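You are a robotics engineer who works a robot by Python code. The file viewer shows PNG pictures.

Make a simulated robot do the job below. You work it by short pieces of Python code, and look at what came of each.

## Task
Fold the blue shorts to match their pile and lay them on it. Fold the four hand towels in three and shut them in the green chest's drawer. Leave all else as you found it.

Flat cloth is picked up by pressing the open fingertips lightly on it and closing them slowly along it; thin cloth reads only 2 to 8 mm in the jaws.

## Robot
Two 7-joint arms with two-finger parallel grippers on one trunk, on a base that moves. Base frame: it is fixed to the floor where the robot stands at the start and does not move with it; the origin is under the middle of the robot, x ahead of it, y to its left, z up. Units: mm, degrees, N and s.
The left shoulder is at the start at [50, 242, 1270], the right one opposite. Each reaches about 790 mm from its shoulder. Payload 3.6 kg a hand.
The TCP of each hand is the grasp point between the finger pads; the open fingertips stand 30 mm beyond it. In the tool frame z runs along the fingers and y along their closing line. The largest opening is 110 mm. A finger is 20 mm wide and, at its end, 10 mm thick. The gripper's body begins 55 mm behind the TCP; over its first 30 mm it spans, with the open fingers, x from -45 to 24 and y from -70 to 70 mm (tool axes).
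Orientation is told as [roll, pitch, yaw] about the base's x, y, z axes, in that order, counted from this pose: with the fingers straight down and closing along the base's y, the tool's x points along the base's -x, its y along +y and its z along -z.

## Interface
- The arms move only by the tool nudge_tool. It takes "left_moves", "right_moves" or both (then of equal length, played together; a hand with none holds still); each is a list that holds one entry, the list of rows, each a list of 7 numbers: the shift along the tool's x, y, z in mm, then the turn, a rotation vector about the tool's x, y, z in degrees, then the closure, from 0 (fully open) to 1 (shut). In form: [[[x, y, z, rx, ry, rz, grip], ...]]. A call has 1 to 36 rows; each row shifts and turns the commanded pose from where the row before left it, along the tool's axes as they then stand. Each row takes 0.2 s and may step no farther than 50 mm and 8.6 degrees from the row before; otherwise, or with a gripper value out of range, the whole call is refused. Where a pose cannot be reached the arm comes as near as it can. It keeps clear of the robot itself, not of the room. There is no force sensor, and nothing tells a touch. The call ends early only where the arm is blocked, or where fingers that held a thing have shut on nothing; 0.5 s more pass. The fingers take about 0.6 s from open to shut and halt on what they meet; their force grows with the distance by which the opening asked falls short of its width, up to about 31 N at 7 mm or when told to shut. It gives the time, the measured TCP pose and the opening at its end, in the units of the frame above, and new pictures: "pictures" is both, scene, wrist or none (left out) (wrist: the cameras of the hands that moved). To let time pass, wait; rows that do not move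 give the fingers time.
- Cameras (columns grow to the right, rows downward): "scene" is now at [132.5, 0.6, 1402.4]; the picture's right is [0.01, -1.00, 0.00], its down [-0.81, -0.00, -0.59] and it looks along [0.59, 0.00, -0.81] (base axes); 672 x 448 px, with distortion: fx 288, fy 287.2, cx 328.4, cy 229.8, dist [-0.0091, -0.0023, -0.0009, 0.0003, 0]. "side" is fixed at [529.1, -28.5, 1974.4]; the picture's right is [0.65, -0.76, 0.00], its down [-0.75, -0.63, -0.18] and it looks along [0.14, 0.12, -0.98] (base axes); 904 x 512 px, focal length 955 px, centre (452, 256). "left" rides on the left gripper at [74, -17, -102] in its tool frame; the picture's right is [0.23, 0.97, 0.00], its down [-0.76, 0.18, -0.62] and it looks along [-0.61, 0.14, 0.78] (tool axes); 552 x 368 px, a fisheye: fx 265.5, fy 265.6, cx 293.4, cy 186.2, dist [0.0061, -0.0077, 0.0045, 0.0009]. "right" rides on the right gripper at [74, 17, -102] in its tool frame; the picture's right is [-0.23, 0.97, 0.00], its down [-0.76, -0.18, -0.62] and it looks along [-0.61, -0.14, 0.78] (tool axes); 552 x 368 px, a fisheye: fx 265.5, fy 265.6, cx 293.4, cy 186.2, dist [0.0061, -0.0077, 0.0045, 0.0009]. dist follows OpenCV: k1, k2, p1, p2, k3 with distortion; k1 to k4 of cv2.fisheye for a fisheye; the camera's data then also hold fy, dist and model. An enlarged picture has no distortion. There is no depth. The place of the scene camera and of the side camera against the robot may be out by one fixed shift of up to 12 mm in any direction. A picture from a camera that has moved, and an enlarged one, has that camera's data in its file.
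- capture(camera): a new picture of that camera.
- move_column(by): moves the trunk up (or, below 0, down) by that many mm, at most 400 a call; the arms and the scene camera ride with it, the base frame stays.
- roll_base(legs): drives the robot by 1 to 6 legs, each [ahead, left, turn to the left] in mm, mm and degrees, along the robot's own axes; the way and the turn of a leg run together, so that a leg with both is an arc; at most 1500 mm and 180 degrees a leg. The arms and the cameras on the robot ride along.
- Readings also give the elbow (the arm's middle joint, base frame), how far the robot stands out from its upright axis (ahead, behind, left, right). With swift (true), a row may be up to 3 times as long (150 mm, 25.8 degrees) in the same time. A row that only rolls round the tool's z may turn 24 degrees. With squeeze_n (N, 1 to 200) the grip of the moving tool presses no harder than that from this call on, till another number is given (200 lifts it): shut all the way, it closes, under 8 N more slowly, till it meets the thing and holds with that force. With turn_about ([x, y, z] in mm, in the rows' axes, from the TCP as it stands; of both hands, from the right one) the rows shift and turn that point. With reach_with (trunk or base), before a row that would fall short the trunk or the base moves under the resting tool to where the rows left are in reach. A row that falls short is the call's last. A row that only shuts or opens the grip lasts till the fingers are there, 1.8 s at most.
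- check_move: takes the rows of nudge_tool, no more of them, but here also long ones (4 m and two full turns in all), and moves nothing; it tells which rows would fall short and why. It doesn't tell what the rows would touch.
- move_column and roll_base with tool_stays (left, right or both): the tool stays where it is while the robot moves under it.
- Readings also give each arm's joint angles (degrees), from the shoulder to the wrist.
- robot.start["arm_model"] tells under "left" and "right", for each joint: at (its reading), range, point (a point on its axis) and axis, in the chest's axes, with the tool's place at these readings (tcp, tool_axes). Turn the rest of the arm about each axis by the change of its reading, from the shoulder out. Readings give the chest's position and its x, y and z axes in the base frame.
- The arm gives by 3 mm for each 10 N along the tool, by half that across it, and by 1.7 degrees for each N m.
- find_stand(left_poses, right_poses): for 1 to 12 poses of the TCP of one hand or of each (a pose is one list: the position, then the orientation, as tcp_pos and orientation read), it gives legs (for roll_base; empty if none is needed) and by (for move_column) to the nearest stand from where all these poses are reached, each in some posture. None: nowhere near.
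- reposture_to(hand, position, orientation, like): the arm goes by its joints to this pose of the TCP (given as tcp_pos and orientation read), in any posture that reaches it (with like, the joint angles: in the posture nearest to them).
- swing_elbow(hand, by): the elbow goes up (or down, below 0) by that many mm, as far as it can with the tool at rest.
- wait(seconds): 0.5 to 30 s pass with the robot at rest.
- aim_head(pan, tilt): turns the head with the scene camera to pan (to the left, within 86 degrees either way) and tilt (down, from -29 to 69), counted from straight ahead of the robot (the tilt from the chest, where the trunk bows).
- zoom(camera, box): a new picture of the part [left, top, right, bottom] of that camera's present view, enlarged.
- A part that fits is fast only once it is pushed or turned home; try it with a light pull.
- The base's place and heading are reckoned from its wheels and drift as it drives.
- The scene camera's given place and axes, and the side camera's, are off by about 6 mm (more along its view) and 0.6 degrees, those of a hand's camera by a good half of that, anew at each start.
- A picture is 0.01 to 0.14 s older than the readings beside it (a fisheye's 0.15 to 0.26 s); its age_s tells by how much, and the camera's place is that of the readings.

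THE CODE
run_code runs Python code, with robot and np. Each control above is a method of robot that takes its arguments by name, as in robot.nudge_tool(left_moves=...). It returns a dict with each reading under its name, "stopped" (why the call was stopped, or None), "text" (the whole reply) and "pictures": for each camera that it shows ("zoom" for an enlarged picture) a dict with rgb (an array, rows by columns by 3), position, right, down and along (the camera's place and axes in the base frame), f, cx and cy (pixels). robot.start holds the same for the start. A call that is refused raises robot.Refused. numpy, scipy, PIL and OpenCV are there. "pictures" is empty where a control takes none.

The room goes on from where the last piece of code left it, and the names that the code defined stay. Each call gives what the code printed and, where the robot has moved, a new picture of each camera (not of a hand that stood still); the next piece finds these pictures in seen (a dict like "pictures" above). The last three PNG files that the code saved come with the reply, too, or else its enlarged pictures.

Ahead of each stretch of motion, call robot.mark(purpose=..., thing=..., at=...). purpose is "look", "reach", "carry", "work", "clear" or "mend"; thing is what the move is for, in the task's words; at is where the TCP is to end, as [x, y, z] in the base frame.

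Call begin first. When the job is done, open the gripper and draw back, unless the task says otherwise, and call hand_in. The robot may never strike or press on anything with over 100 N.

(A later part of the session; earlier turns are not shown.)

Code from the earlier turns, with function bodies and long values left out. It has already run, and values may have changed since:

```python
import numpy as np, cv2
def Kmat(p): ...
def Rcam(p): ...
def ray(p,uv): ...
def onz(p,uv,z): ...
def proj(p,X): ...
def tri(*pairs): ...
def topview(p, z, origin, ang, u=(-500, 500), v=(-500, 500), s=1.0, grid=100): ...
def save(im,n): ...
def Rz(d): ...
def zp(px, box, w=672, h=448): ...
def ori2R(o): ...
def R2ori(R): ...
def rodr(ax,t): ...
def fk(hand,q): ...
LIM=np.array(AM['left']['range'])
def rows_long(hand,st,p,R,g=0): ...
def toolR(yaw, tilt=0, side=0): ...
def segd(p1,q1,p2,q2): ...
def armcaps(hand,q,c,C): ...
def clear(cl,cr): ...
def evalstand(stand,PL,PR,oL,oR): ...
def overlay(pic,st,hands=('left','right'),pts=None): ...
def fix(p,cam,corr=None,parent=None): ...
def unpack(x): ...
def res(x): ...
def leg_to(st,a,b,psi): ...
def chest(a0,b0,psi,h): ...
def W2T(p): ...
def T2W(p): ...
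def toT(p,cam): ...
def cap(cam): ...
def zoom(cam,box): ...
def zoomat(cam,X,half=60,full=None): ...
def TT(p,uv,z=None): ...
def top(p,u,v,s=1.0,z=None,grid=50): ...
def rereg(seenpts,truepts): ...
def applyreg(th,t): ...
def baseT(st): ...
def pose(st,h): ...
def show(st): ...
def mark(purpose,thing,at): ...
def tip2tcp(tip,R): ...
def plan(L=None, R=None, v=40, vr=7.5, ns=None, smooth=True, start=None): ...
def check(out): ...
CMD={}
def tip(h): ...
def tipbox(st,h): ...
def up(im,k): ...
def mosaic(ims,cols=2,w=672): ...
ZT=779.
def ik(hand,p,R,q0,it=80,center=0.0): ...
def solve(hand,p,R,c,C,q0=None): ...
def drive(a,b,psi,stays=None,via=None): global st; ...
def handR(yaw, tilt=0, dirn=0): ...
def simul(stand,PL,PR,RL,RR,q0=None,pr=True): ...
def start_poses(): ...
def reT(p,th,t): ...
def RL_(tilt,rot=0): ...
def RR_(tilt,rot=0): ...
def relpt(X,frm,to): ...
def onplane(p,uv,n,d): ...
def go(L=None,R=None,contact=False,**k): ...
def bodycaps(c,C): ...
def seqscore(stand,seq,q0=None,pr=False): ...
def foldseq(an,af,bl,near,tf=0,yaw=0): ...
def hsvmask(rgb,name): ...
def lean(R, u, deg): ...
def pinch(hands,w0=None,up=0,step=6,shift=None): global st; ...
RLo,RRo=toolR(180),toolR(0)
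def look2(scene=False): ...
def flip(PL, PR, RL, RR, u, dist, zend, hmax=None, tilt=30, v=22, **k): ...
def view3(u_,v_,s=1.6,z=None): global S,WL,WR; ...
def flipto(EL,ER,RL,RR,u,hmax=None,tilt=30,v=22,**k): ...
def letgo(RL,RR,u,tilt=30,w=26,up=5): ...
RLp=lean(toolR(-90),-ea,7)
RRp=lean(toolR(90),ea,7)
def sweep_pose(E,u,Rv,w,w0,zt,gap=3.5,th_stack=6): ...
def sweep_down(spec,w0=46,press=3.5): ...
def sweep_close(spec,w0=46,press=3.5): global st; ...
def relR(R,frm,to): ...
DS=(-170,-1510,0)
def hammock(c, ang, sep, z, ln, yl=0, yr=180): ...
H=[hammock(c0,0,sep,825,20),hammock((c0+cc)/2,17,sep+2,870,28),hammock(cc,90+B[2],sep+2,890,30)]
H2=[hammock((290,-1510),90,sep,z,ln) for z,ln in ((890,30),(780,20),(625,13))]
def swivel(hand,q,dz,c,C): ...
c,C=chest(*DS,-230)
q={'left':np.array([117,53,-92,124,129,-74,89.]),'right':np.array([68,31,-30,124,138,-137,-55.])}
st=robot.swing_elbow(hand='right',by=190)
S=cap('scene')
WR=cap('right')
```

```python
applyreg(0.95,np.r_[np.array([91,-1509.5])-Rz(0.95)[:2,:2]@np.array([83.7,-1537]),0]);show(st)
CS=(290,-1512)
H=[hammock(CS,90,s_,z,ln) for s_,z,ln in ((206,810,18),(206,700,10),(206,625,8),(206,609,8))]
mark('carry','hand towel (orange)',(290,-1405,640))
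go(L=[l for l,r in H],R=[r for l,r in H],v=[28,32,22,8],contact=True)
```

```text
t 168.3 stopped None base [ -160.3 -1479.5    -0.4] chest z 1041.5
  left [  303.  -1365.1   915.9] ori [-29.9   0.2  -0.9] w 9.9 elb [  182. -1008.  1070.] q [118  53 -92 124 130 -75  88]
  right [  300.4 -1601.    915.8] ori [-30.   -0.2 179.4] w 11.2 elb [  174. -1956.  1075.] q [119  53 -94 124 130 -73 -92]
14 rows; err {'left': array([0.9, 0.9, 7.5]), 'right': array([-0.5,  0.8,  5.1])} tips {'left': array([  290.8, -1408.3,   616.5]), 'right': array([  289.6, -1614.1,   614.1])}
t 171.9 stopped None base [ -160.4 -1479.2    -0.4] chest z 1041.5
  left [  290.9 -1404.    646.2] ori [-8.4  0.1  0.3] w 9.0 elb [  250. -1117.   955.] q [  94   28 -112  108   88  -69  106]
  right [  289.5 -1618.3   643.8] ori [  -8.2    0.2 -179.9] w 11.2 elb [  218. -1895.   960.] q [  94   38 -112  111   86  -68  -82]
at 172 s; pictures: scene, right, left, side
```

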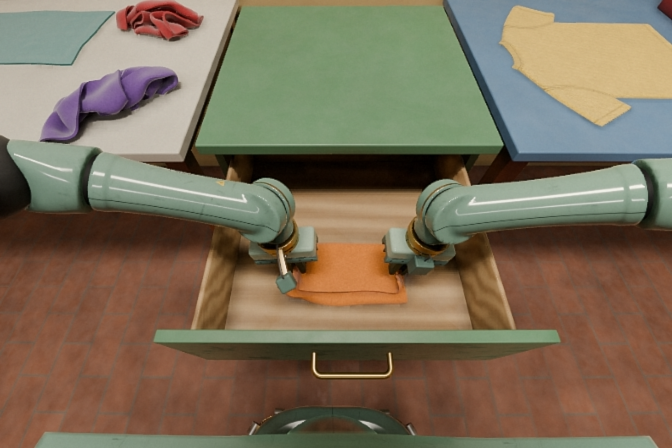

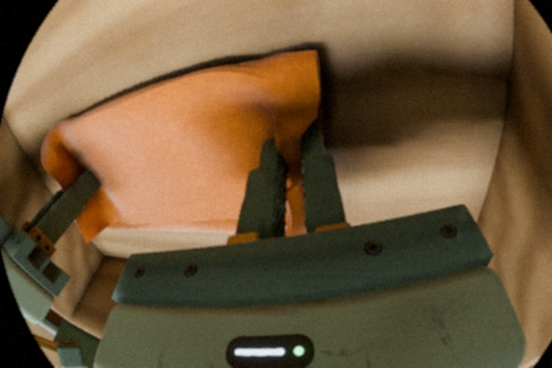

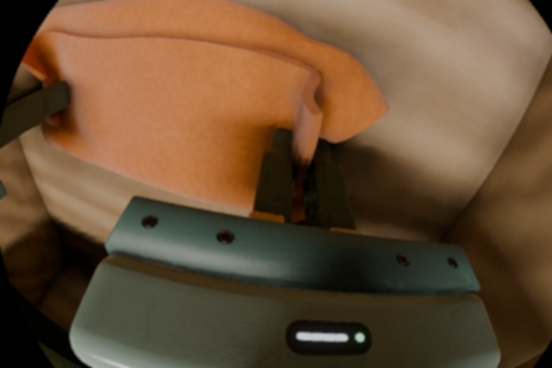

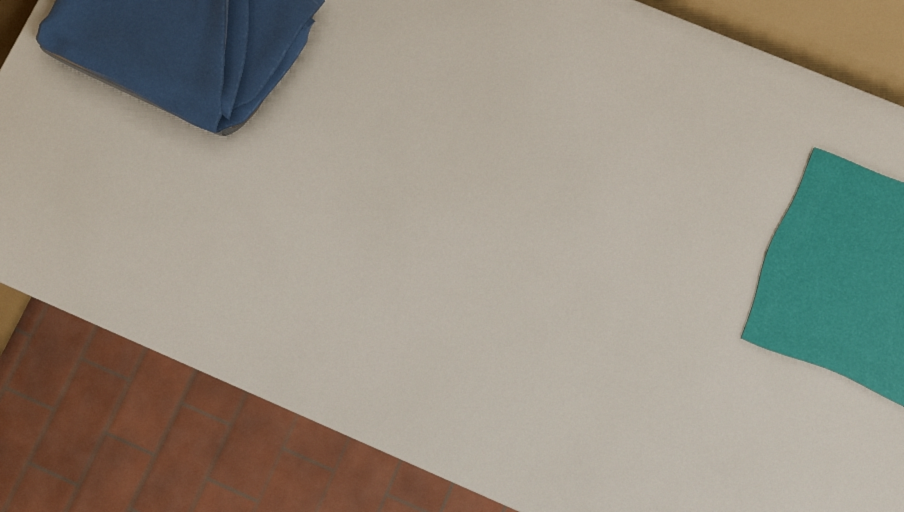

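```python
def unload(c,z,sep=206):
    H=[hammock(c,90,s_,zz,ln) for s_,zz,ln in ((sep,z+3,8),(sep+36,z+7,3),(sep+62,z+16,0),(sep+70,z+70,0),(sep+90,800,0))]
    ws=[0,46,46,46,46]
    return [(*l,w) for (l,r),w in zip(H,ws)],[(*r,w) for (l,r),w in zip(H,ws)]
Lw,Rw=unload(CS,615)
mark('clear','hand towel (orange)',(330,-1290,915))
go(L=Lw+[((350,-1260,885),toolR(-30),46)],R=Rw+[((300,-1770,885),toolR(120),40)],v=[12,6,10,25,40,40])
Zq=zoom('scene',[230,190,480,357]);save(Zq['rgb'],'a.png')
```

```text
21 rows; err {'left': array([ 0. , -1.5,  1.3]), 'right': array([-0.3,  1.6,  0.7])} tips {'left': array([  350.1, -1261.2,   886.3]), 'right': array([  299.7, -1768.5,   885.7])}
t 176.6 stopped None base [ -160.4 -1479.2    -0.4] chest z 1040.7
  left [  350.  -1261.5   916.3] ori [  0.5   0.1 -30.3] w 45.9 elb [  188. -1022.  1106.] q [ 128   49 -101  112  138 -108   66]
  right [  299.7 -1768.4   915.7] ori [  0.2   0.1 119.9] w 40.3 elb [  110. -1985.  1131.] q [ 147   61 -122  122  138 -101  -34]
at 177 s; pictures: scene, right, left, side, a.png
```

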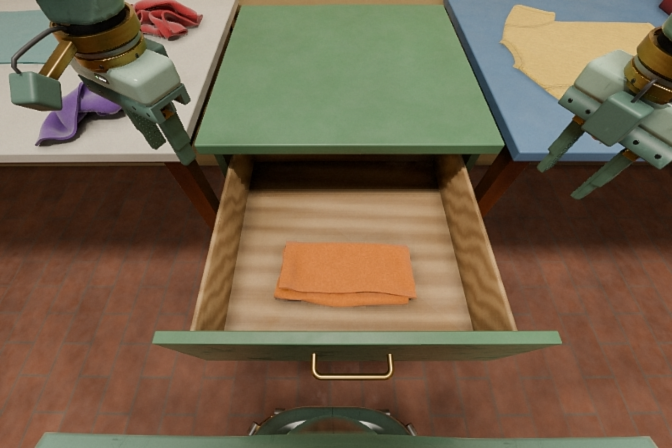

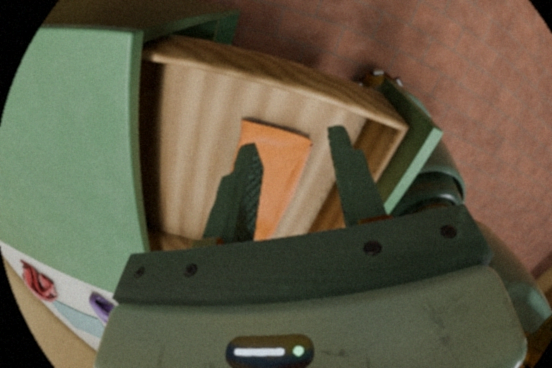

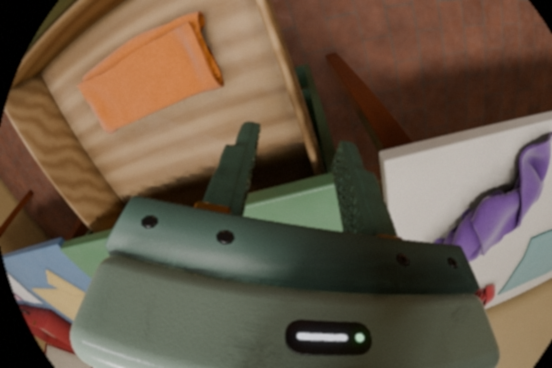

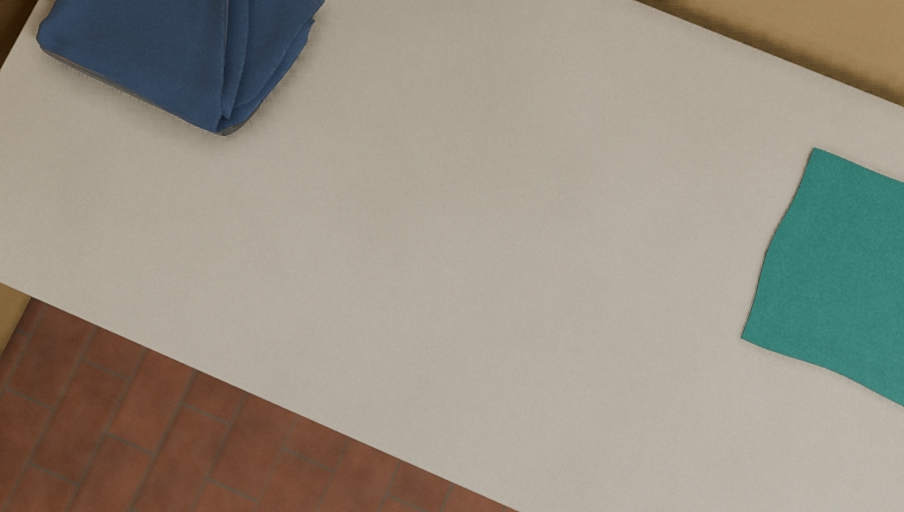

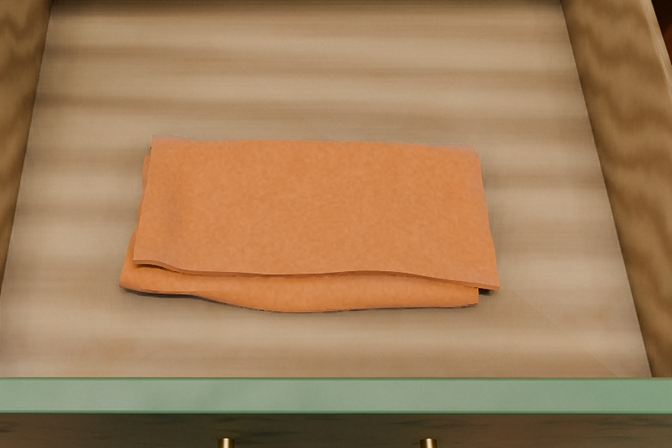

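```python
mark('reach','hand towel (teal)',(775,-657,850))
robot.aim_head(pan=24,tilt=52)
drive(172,-335,-55)
S=cap('scene')
save(top(S,(400,1150),(-1250,-350),1.2,ZT+4),'a.png')
```

```text
t 184.8 stopped None base [ 165.6 -355.8  -54.7] chest z 1040.6
  left [ 638.  -640.3  916.2] ori [  0.5   0.1 -84.2] w 45.9 elb [ 737. -368. 1106.] q [ 128   49 -101  112  138 -108   66]
  right [ 199.  -897.1  915.4] ori [ 0.2  0.  65.8] w 40.3 elb [ -88. -870. 1131.] q [ 147   61 -122  122  138 -101  -34]
at 185 s; pictures: scene, right, left, side, a.png
```

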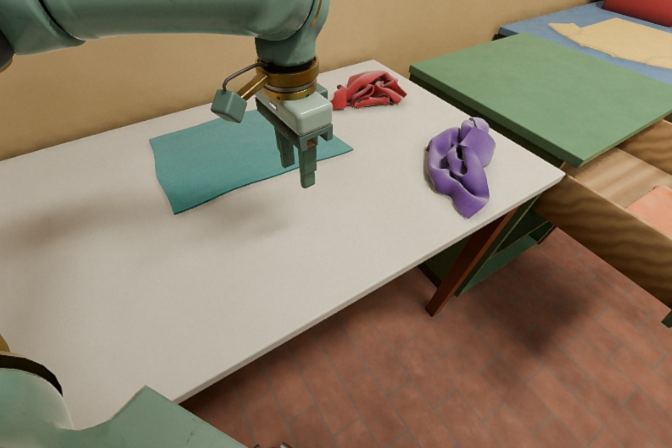

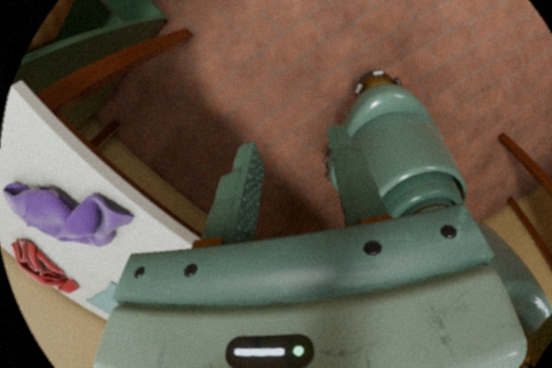

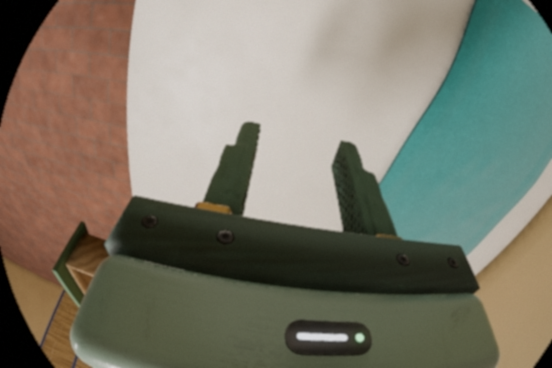

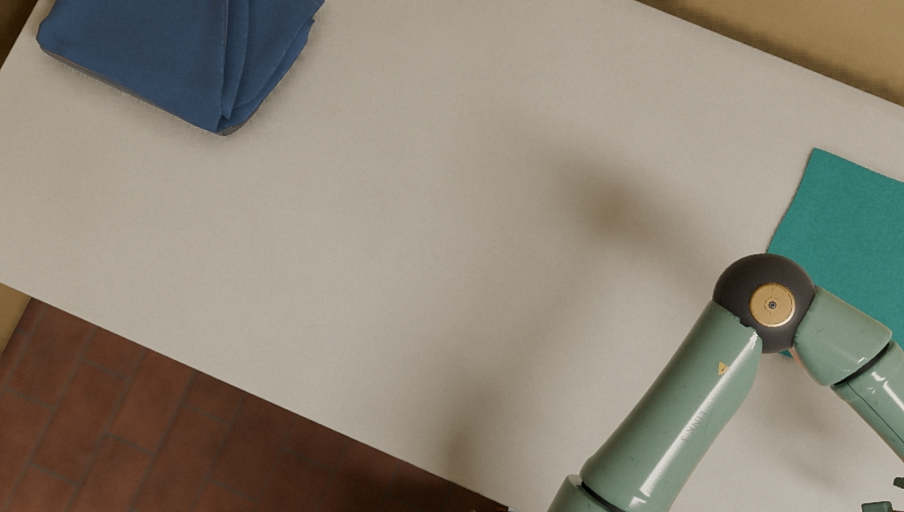

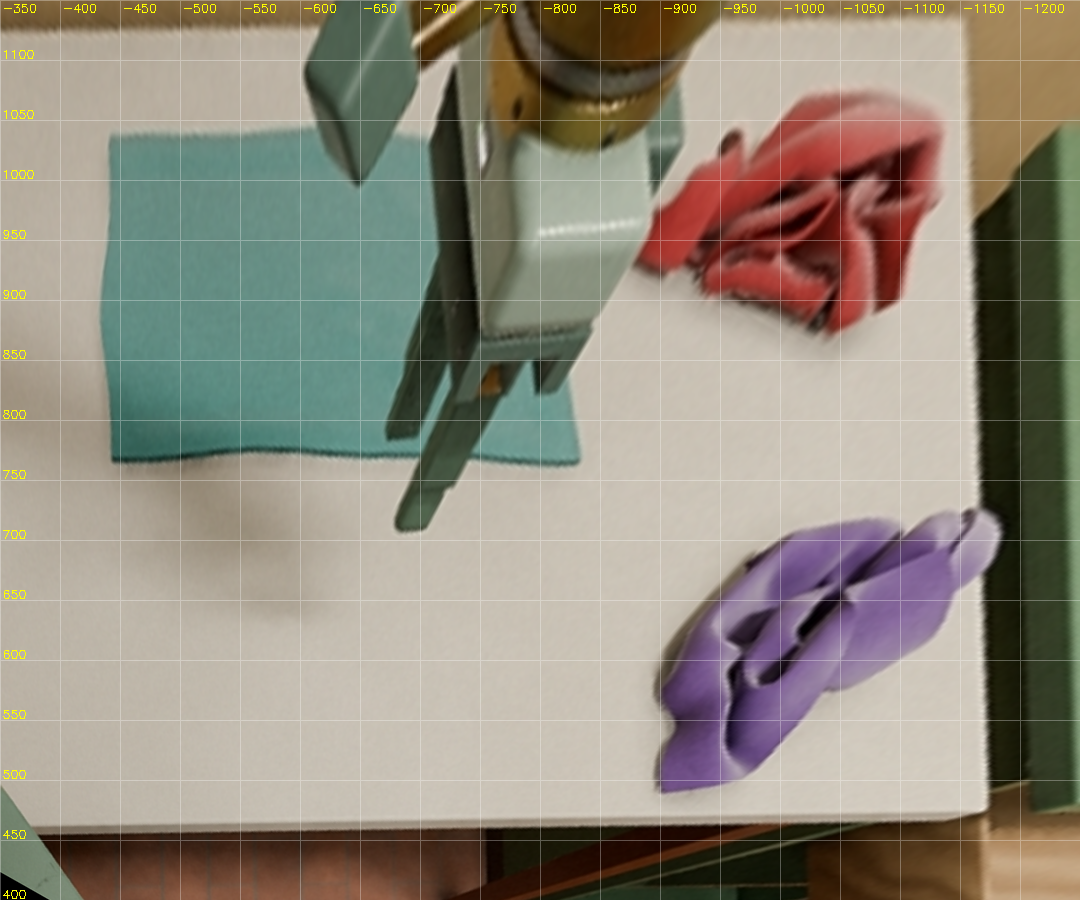

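```python
rereg([(1037,-441),(766,-443),(474,-1174),(1133,-1155)],[(1025,-465),(754,-464),(447,-1190),(1120,-1186)])
S=cap('scene');show(st)
print(TT(S,[(149,139),(174,213),(353,149)],ZT+4))
B=tuple(float(x) for x in baseT(st))
q=simul((*B,-230),(782,-660,782),(380,-800,880),toolR(180),toolR(20))
q=simul((*B,-230),(500,-660,782),(300,-830,880),toolR(180),toolR(20),q)
mark('reach','hand towel (teal)',(782,-660,812))
go(L=[((760,-658,835),toolR(-165),100),((782,-660,796),toolR(180),110),((782,-660,779.5),toolR(180),110)],v=[35,20,8],contact=True)
```

```text
rereg -0.81 [-16. -23.]
t 184.8 stopped None base [ 156.  -369.2  -55.5] chest z 1040.6
  left [ 624.3 -660.2  916.2] ori [  0.5   0.1 -85. ] w 45.9 elb [ 727. -390. 1106.] q [ 128   49 -101  112  138 -108   66]
  right [ 181.7 -910.8  915.4] ori [ 0.2  0.  65. ] w 40.3 elb [-105. -879. 1131.] q [ 147   61 -122  122  138 -101  -34]
[[1024.8 -467.7  783. ]
 [ 758.1 -465.4  783. ]
 [ 748.1 -854.4  783. ]]
(155.9806302088995, -369.1545400253334, -55.53781104982252, -230) err 0 0 clear 310 [  97   54  -80   86  119 -110  -58] [ 145   17 -121  107  143  -77   20] elb [ 737. -374. 1003.] [ 118. -859. 1208.]
(155.9806302088995, -369.1545400253334, -55.53781104982252, -230) err 0 0 clear 155 [ 103   37  -91  124  118 -108   -2] [ 149   32 -125  119  139  -78   17] elb [ 713. -465. 1012.] [  35. -876. 1206.]
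17 rows; err {'left': array([0.1, 0.5, 4.5])} tips {'left': array([ 782.1, -659.6,  784. ])}
t 188.4 stopped None base [ 155.9 -369.1  -55.5] chest z 1041.0
  left [ 782.1 -659.5  814. ] ori [   0.2    0.  -179.9] w 109.7 elb [ 735. -374.  996.] q [  95   53  -77   86  119 -112  -57]
  right [ 181.3 -910.2  915.9] ori [ 0.2  0.  65. ] w 40.3 elb [-105. -879. 1131.] q [ 147   61 -122  122  138 -101  -34]
at 188 s; pictures: scene, left, side
```

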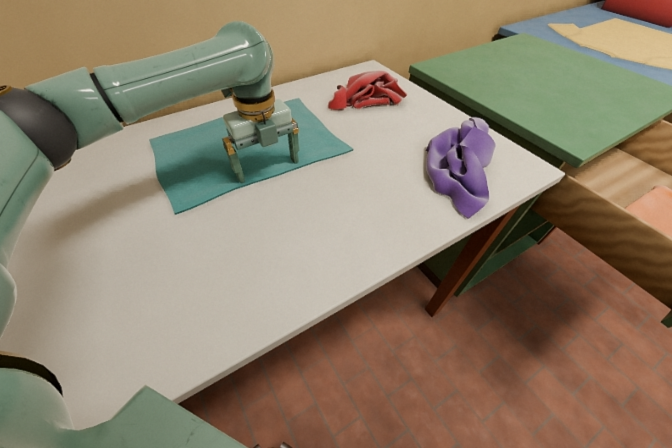

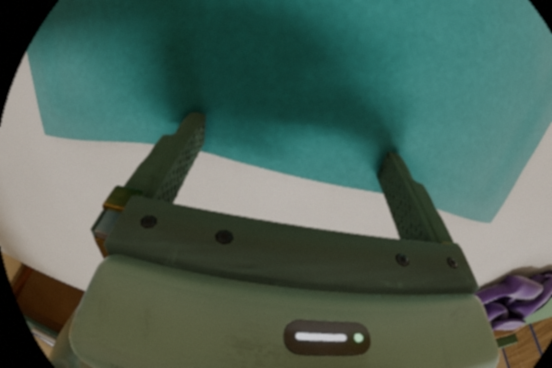

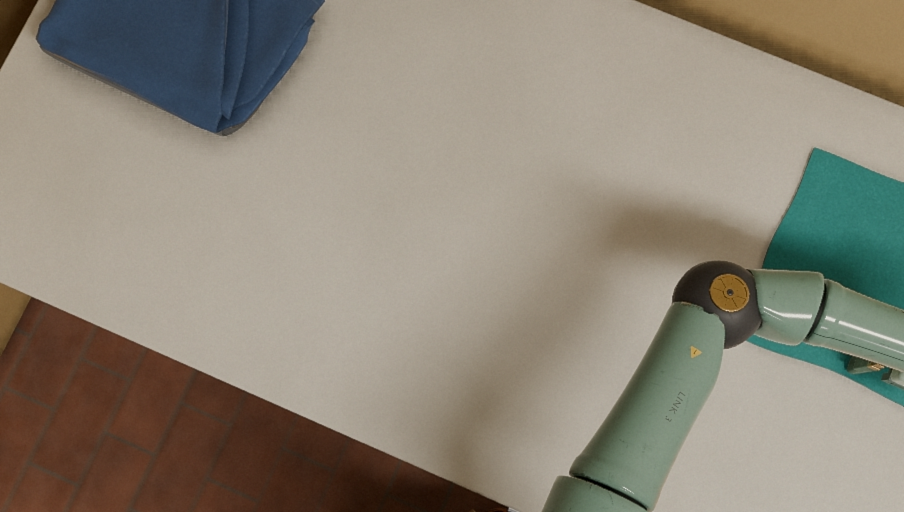

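```python
def fullseq(an,bl):
    af=an+271;u=np.array([0,-1.,0])
    s=[((af-19,bl+b,z),lean(RLo,-u,s_),(an+19,bl+b,z),lean(RRo,-u,s_)) for b,z,s_ in ((-19,785,0),(-125,858,12),(-210,798,30),(-250,810,25),(-360,785,0),(-270,860,-12),(-165,805,-30),(-125,815,-25))]
    s+=[((af-19,bl-150,850),toolR(-140),(an+19,bl-150,850),toolR(40)),((af-19,bl-190,785),RLp,(an+19,bl-190,785),RRp)]
    return s
q0={'left':[95,53,-77,86,119,-112,-57],'right':[110,0,-100,100,130,-110,80]}
for an in (465,):
    for bl in (-465,-480,-495,-505): print(an,bl,seqscore((*B,-230),fullseq(an,bl),q0))
```

```text
465 -465 (72, 51, 74, 1, 860)
465 -480 (50, 51, 72, 1, 859)
465 -495 (27, 51, 70, 1, 859)
465 -505 (12, 51, 66, 1, 881)
at 188 s; pictures: none, as the robot has not moved
```

```python
RRt=toolR(0,14)
def fullseq(an,bl):
    af=an+271;u=np.array([0,-1.,0])
    s=[((af-19,bl+b,z),lean(RLo,-u,s_),(an+19,bl+b,z),lean(RRt,-u,s_)) for b,z,s_ in ((-19,785,0),(-125,858,12),(-210,798,30),(-250,810,25),(-360,785,0),(-270,860,-12),(-165,805,-30),(-125,815,-25))]
    s+=[((af-19,bl-150,850),toolR(-140),(an+19,bl-150,850),toolR(40)),((af-19,bl-190,785),RLp,(an+19,bl-190,785),RRp)]
    return s
for bl in (-480,-495,-500): print(bl,seqscore((*B,-230),fullseq(468,bl),q0))
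d=np.array([468-754,-30,0.])
P=CMD['left'][0]-[0,0,30]
mark('work','hand towel (teal)',P+d+[0,0,30])
go(L=[(P+d*0.06+[0,0,0.5],toolR(180)),(P+d*0.95+[0,0,0.5],toolR(180)),(P+d+[0,0,0.5],toolR(180))],v=[10,26,10],contact=True)
S=cap('scene');save(top(S,(400,900),(-1000,-400),1.6,ZT+4),'a.png')
```

```text
-480 (0, 51, 12, 1, 898)
-495 (0, 51, 22, 3, 920)
-500 (0, 51, 25, 4, 921)
14 rows; err {'left': array([1. , 0.7, 3.8])} tips {'left': array([ 497.1, -689.4,  783.8])}
t 191.6 stopped None base [ 155.9 -369.1  -55.5] chest z 1040.7
  left [ 497.  -689.3  813.8] ori [  0.2   0.2 180. ] w 109.7 elb [ 702. -485. 1006.] q [ 102   32  -89  118  120 -110   -4]
  right [ 181.7 -910.4  915.9] ori [ 0.2  0.  65. ] w 40.3 elb [-105. -879. 1131.] q [ 147   61 -122  122  138 -101  -34]
at 192 s; pictures: scene, left, side, a.png
```

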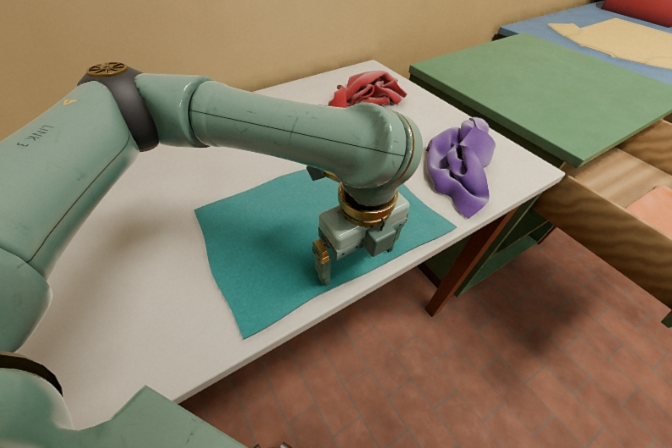

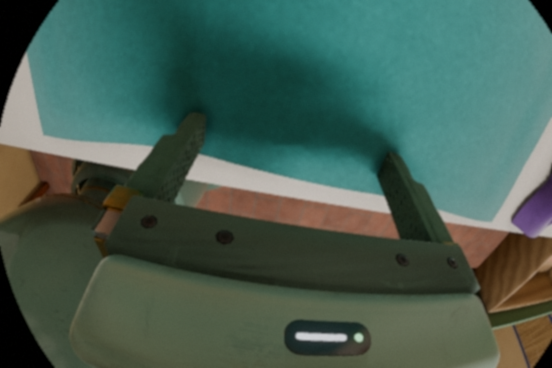

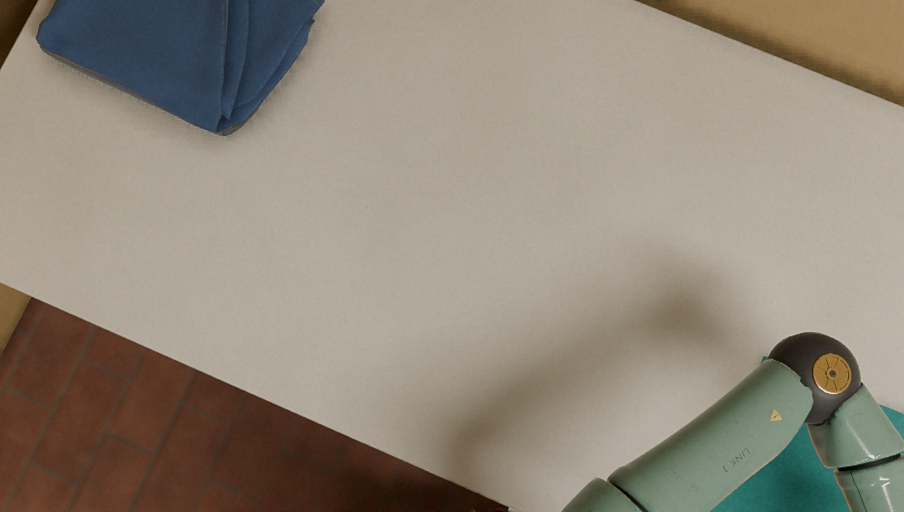

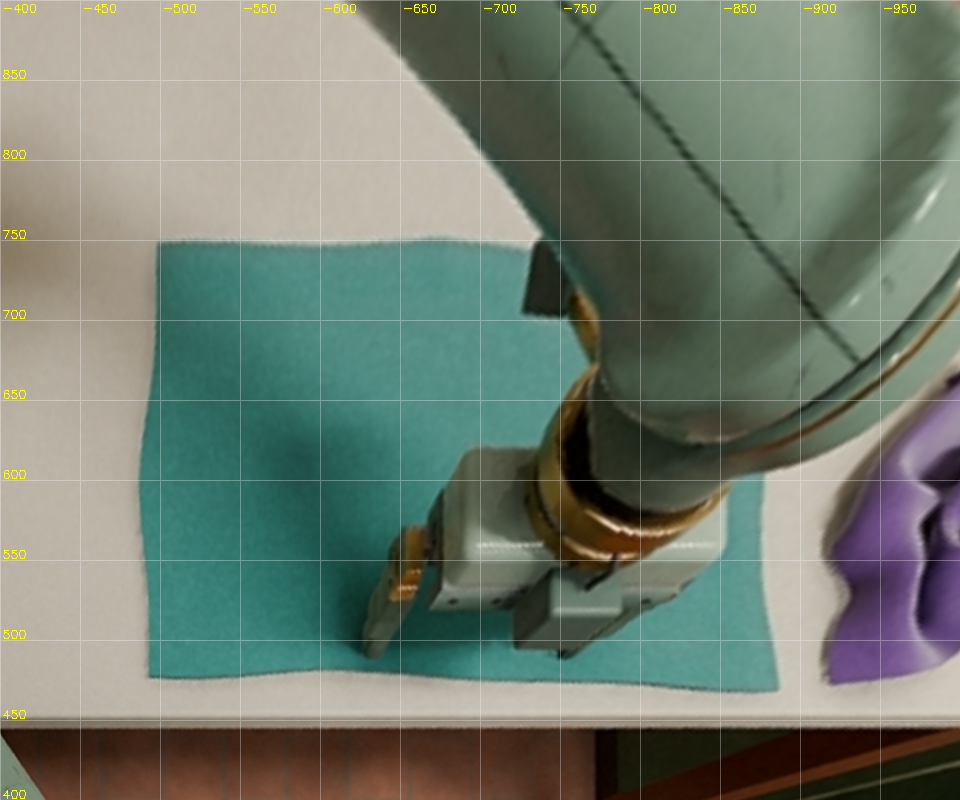

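```python
def corner(p,name,X,diag,r=45,z=None,s=4):
    u_=(X[0]-r,X[0]+r);v_=(X[1]-r,X[1]+r);im=top(p,u_,v_,s,z or ZT+4,0);m=hsvmask(im,name)
    m=cv2.morphologyEx(m,cv2.MORPH_OPEN,np.ones((3,3),np.uint8));i,j=np.nonzero(m);P=np.c_[u_[1]-i/s,v_[1]-j/s]
    k=np.argmax(P@np.array(diag,float)[:2]);c=P[k]
    cv2.drawMarker(im,(int(j[k]),int(i[k])),(255,0,255),cv2.MARKER_CROSS,15,1);return c,im
def corners2(name,XL,dL,XR,dR,z=None):
    cl,il=corner(cap('left'),name,XL,dL,z=z);cr,ir=corner(cap('right'),name,XR,dR,z=z);save(np.hstack([il,ir]),'a.png');print('corners',cl,cr);return cl,cr
mark('reach','hand towel (teal)',(729,-515,845))
go(L=[((503,-686,812),toolR(180),100),((660,-590,850),RLo,50),((729,-515,815),RLo,32)],R=[((200,-890,883),toolR(60),40),((385,-690,865),toolR(22,8),36),((494,-514,817),RRt,32)],v=[16,42,36])
cl,cr=corners2('teal',(749,-498),(1,1),(477,-494),(-1,1))
```

```text
16 rows; err {'left': array([0.8, 0.7, 0.7]), 'right': array([ 0.1, -0.8, -0.5])} tips {'left': array([ 729.7, -514. ,  815.7]), 'right': array([ 494.1, -514.8,  816.5])}
t 196.0 stopped None base [ 155.9 -369.1  -55.5] chest z 1041.1
  left [ 729.8 -514.3  845.7] ori [ -0.4  -0.3 180. ] w 31.9 elb [ 719. -226. 1029.] q [ 100   82  -81  120  126 -112  -50]
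  right [ 486.8 -514.8  845.6] ori [  0.  -14.1  -0. ] w 31.3 elb [ 294. -733. 1151.] q [ 134  -23 -103  102  114  -67   88]
corners [ 746.2 -494.5] [ 473.  -499.2]
at 196 s; pictures: scene, right, left, side, a.png
```

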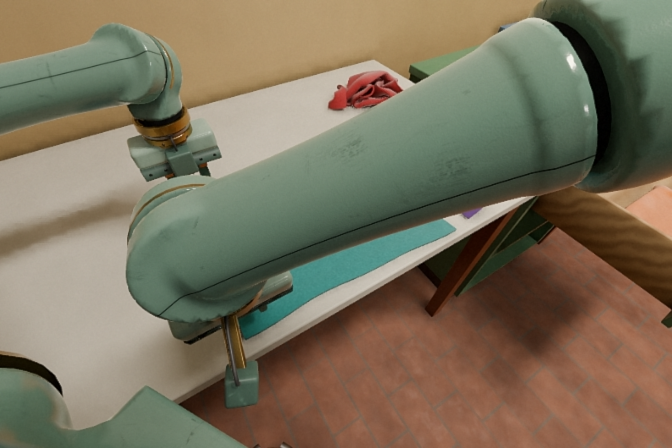

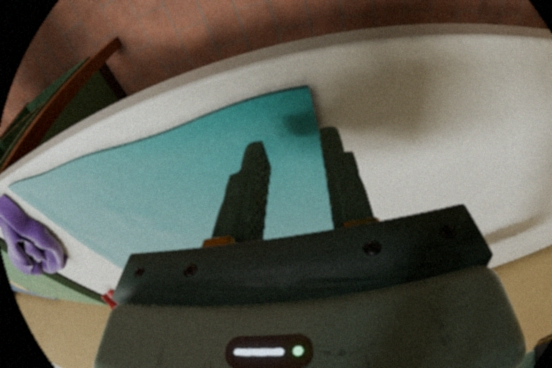

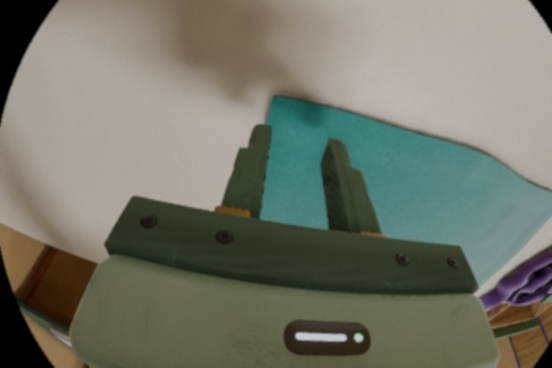

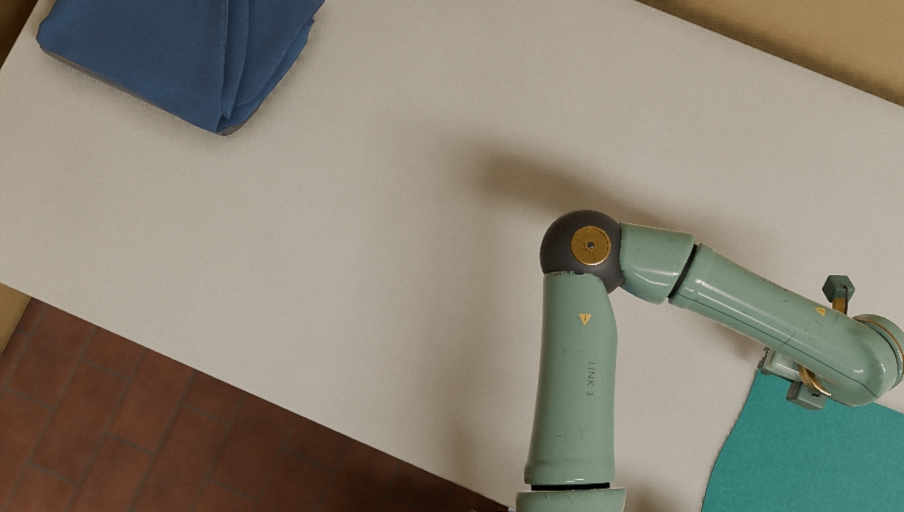

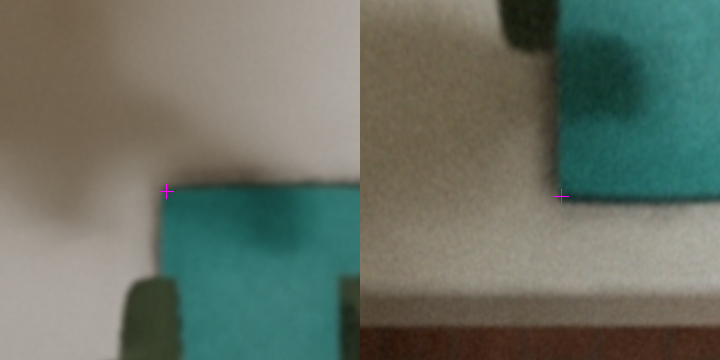

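```python
u=np.array([0,-1.,0])
def press2(PL,RL,PR,RR,w=32,zL=780.5,zR=779.5):
    go(L=[((*PL,zL+14),RL,w),((*PL,zL),None)],R=[((*PR,zR+14),RR,w),((*PR,zR),None)],v=[14,8],contact=True)
press2((728,-513.5),RLo,(496,-519),RRt,zR=781.5)
pinch(['left','right'],shift=u*12,step=5)
assert min(st['left_grip_width'],st['right_grip_width'])>2.5
mark('work','hand towel (teal)',(728,-720,825))
flipto((727,-704,800),(495,-709,801),RLo,RRt,u)
view3((420,800),(-930,-570),1.25)
```

```text
4 rows; err {'left': array([-1. , -0.3,  3.4]), 'right': array([-0.1,  0.5,  3.3])} tips {'left': array([ 727.1, -513.8,  783.9]), 'right': array([ 496. , -518.5,  784.8])}
t 197.2 stopped None base [ 155.9 -369.1  -55.5] chest z 1041.9
  left [ 727.  -513.8  813.9] ori [  0.    0.2 180. ] w 31.9 elb [ 719. -225. 1024.] q [  97   82  -84  120  119 -104  -53]
  right [ 488.6 -518.5  813.9] ori [ -0.1 -14.2  -0. ] w 31.3 elb [ 303. -746. 1111.] q [ 125  -23 -105  101  107  -71   91]
press {'left': array([ 1.7, -0.8, -3.4]), 'right': array([ 0.3, -2.2, -4.5])} w {'left': 5.0, 'right': 6.5} tips {'left': array([ 726.3, -524.8,  783.9]), 'right': array([ 495.8, -528.8,  786. ])} None
13 rows; err {'left': array([-1.3, -0.7, -1.1]), 'right': array([-0.7,  0. , -0.4])} tips {'left': array([ 725.7, -704.6,  799. ]), 'right': array([ 494.2, -708.9,  800.6])}
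t 201.8 stopped None base [ 155.9 -369.1  -55.5] chest z 1040.8
  left [ 725.7 -719.7  824.9] ori [ -30.2    0.1 -179.8] w 3.4 elb [ 672. -534. 1033.] q [ 109   22 -103   52  152 -143  -39]
  right [ 487.  -723.5  825.8] ori [ 30.9 -11.8  -7.1] w 5.0 elb [ 163. -895. 1004.] q [102  14 -92  91 130 -75  40]
at 202 s; pictures: scene, right, left, side, a.png
```

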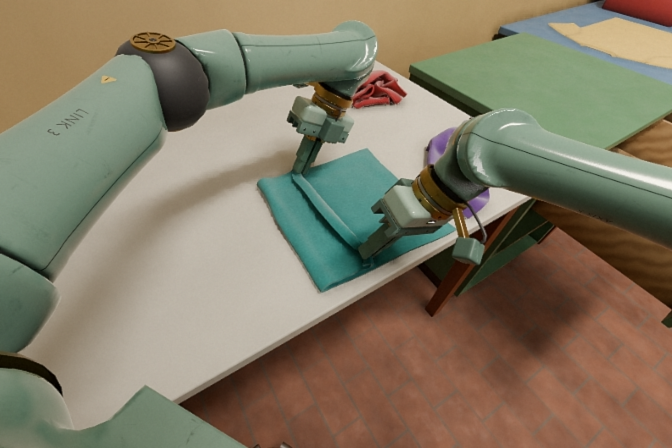

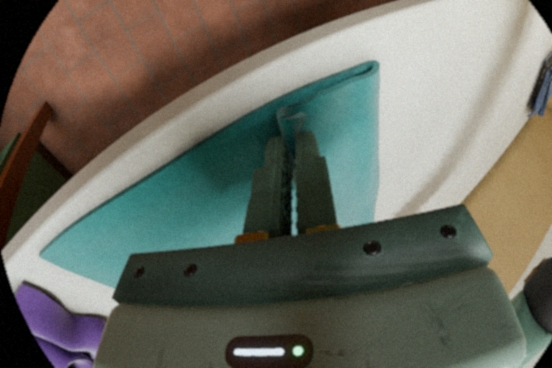

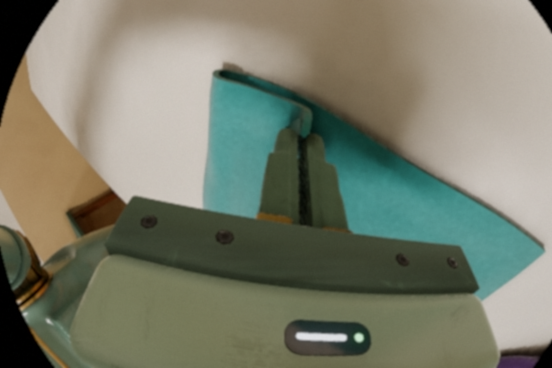

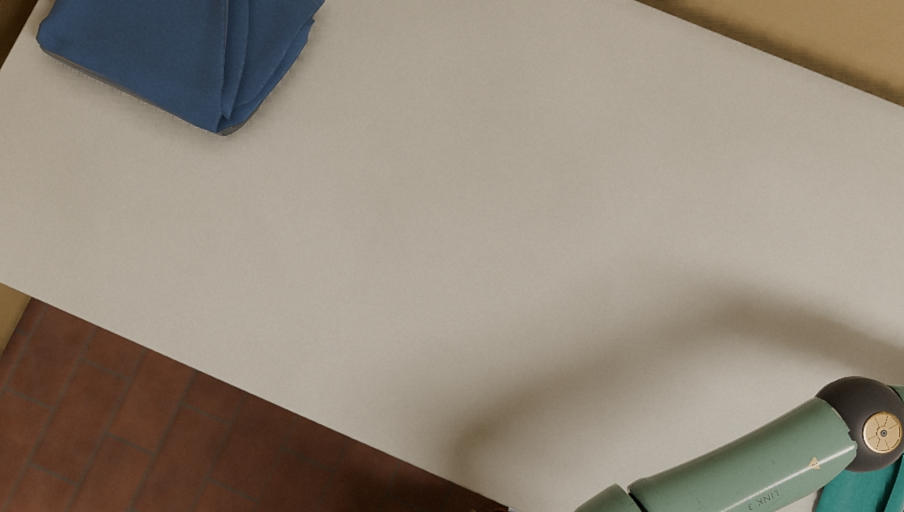

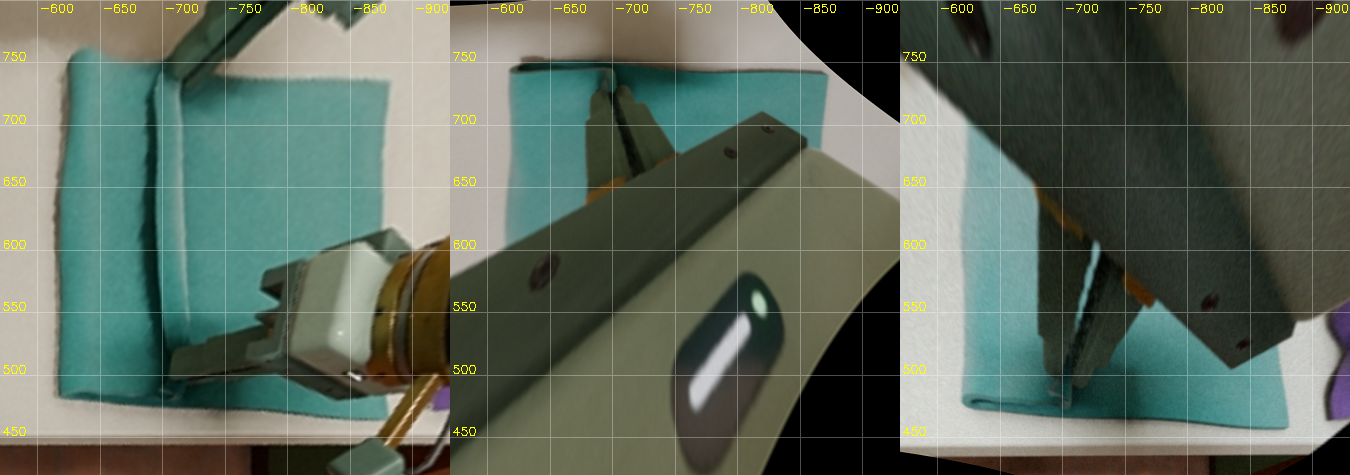

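```python
W=letgo(RLo,RRt,u)
mark('clear','hand towel (teal)',(723,-853,845))
go(L=W['left']+[((725,-805,830),lean(RLo,-u,10),32),((723,-853,815),RLo,32)],R=W['right']+[((488,-812,830),lean(toolR(0,6),-u,10),32),((478,-861,815),RRo,32)],v=[6,13,28,22],ns=[2,0,0,0])
view3((420,800),(-930,-570),1.25);import shutil;shutil.copy('a.png','b.png')
cl,cr=corners2('teal',(742,-872),(1,-1),(458,-881),(-1,-1))
```

```text
11 rows; err {'left': array([ 0.9,  0.1, -0.3]), 'right': array([ 0. , -0.1,  0.2])} tips {'left': array([ 723.9, -852.8,  814.7]), 'right': array([ 477.9, -861.1,  815.2])}
t 204.7 stopped None base [ 155.9 -369.1  -55.5] chest z 1040.8
  left [ 723.9 -852.9  844.7] ori [ -0.1   0.  179.9] w 31.6 elb [ 626. -580. 1031.] q [ 107   10  -85   31  122 -112  -68]
  right [ 478.  -861.1  845.2] ori [-0.1  0.3 -0.2] w 32.2 elb [ 192. -879. 1071.] q [ 116    8 -102   75  130  -99   40]
corners [ 741.  -877.8] [ 459.8 -884. ]
at 205 s; pictures: scene, right, left, side, b.png, a.png
```

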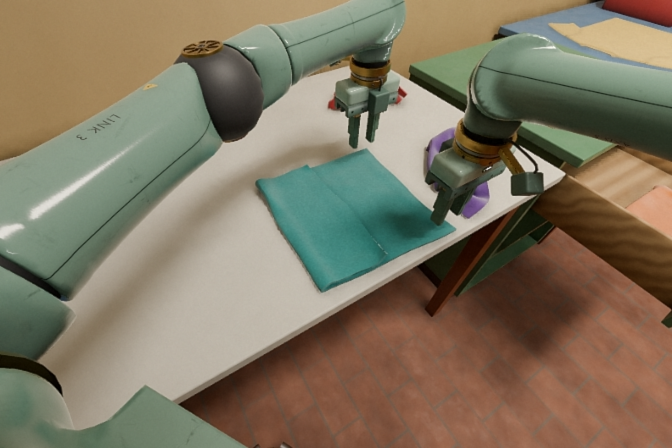

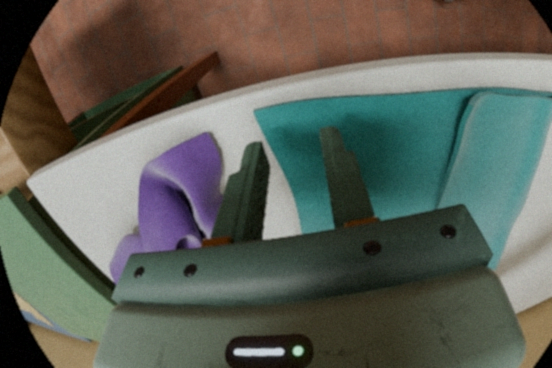

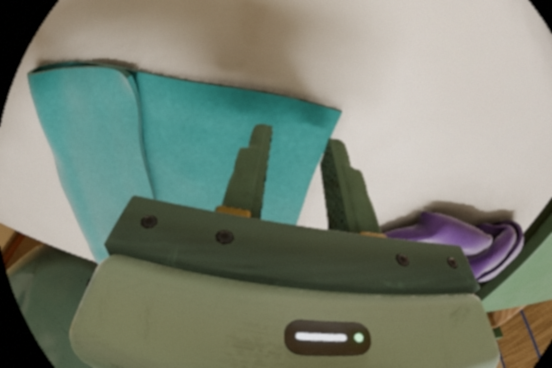

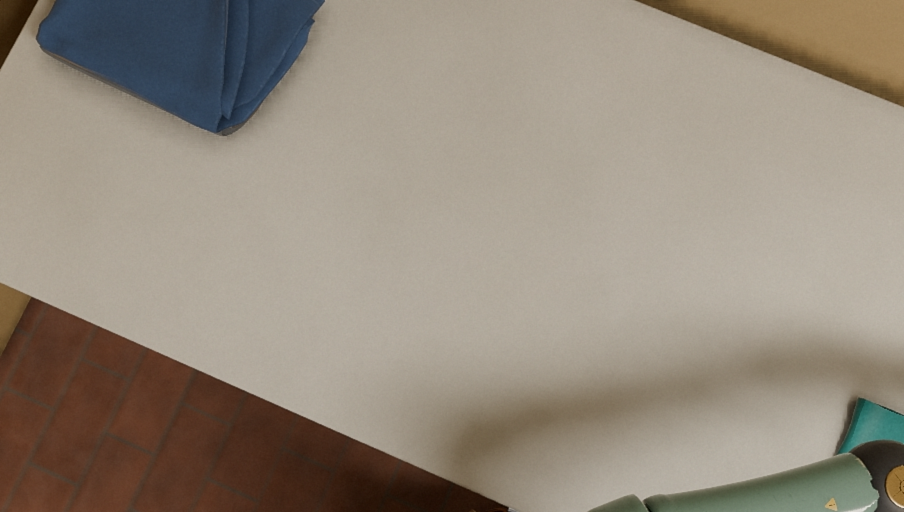

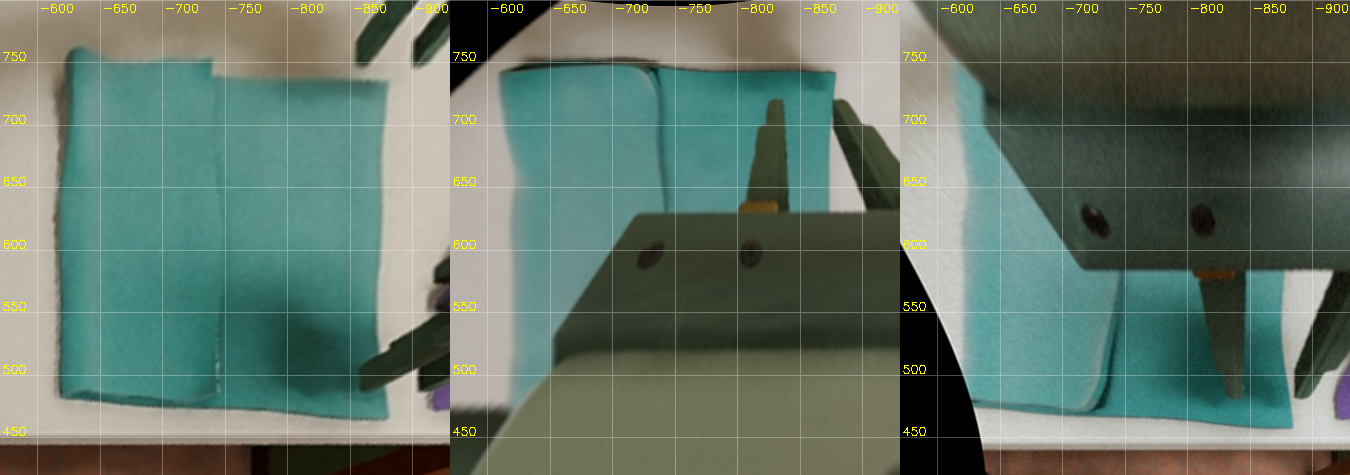

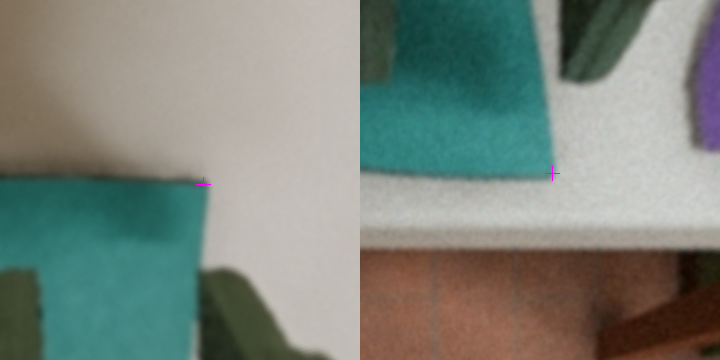

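```python
u=np.array([0,1.,0])
mark('reach','hand towel (teal)',(723,-857,812))
press2((723,-857),RLo,(479,-862),RRo,zL=780,zR=779)
pinch(['left','right'],shift=u*12,step=5)
assert min(st['left_grip_width'],st['right_grip_width'])>2.5
mark('work','hand towel (teal)',(728,-645,832))
flipto((728,-660,807),(492,-657,806),RLo,toolR(0,8),u)
view3((420,800),(-880,-520),1.25)
```

```text
4 rows; err {'left': array([-0.8,  0.2,  2.3]), 'right': array([-0.1,  0. ,  3.5])} tips {'left': array([ 722.2, -856.8,  782.3]), 'right': array([ 479. , -862.2,  782.5])}
t 205.8 stopped None base [ 155.9 -369.1  -55.5] chest z 1041.0
  left [ 722.2 -856.8  812.3] ori [  0.    0.1 179.8] w 31.6 elb [ 614. -589. 1015.] q [ 104    7  -85   26  118 -107  -72]
  right [ 478.9 -862.   812.5] ori [-0.5 -0.2  0.3] w 31.9 elb [ 193. -879. 1050.] q [ 112    8 -102   74  125  -96   38]
press {'left': array([ 1.3,  0.5, -2.5]), 'right': array([-1.2,  0.4, -3.9])} w {'left': 8.7, 'right': 4.7} tips {'left': array([ 721.7, -845.7,  782.5]), 'right': array([ 480.4, -850.5,  782.9])} None
14 rows; err {'left': array([-1.2,  0.2,  1.7]), 'right': array([0.5, 0.3, 0.8])} tips {'left': array([ 726.8, -659.7,  808.7]), 'right': array([ 492.5, -656.6,  806.7])}
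t 210.7 stopped None base [ 155.9 -369.1  -55.5] chest z 1040.0
  left [ 726.8 -644.8  834.7] ori [  29.8   -0.1 -179.7] w 4.7 elb [ 729. -261. 1011.] q [ 93  75 -79 116 100 -69 -63]
  right [ 488.3 -641.9  832.5] ori [-30.1  -6.8   4.4] w 4.7 elb [ 297. -743. 1133.] q [ 131  -23 -110   98  116  -98   92]
at 211 s; pictures: scene, right, left, side, a.png
```

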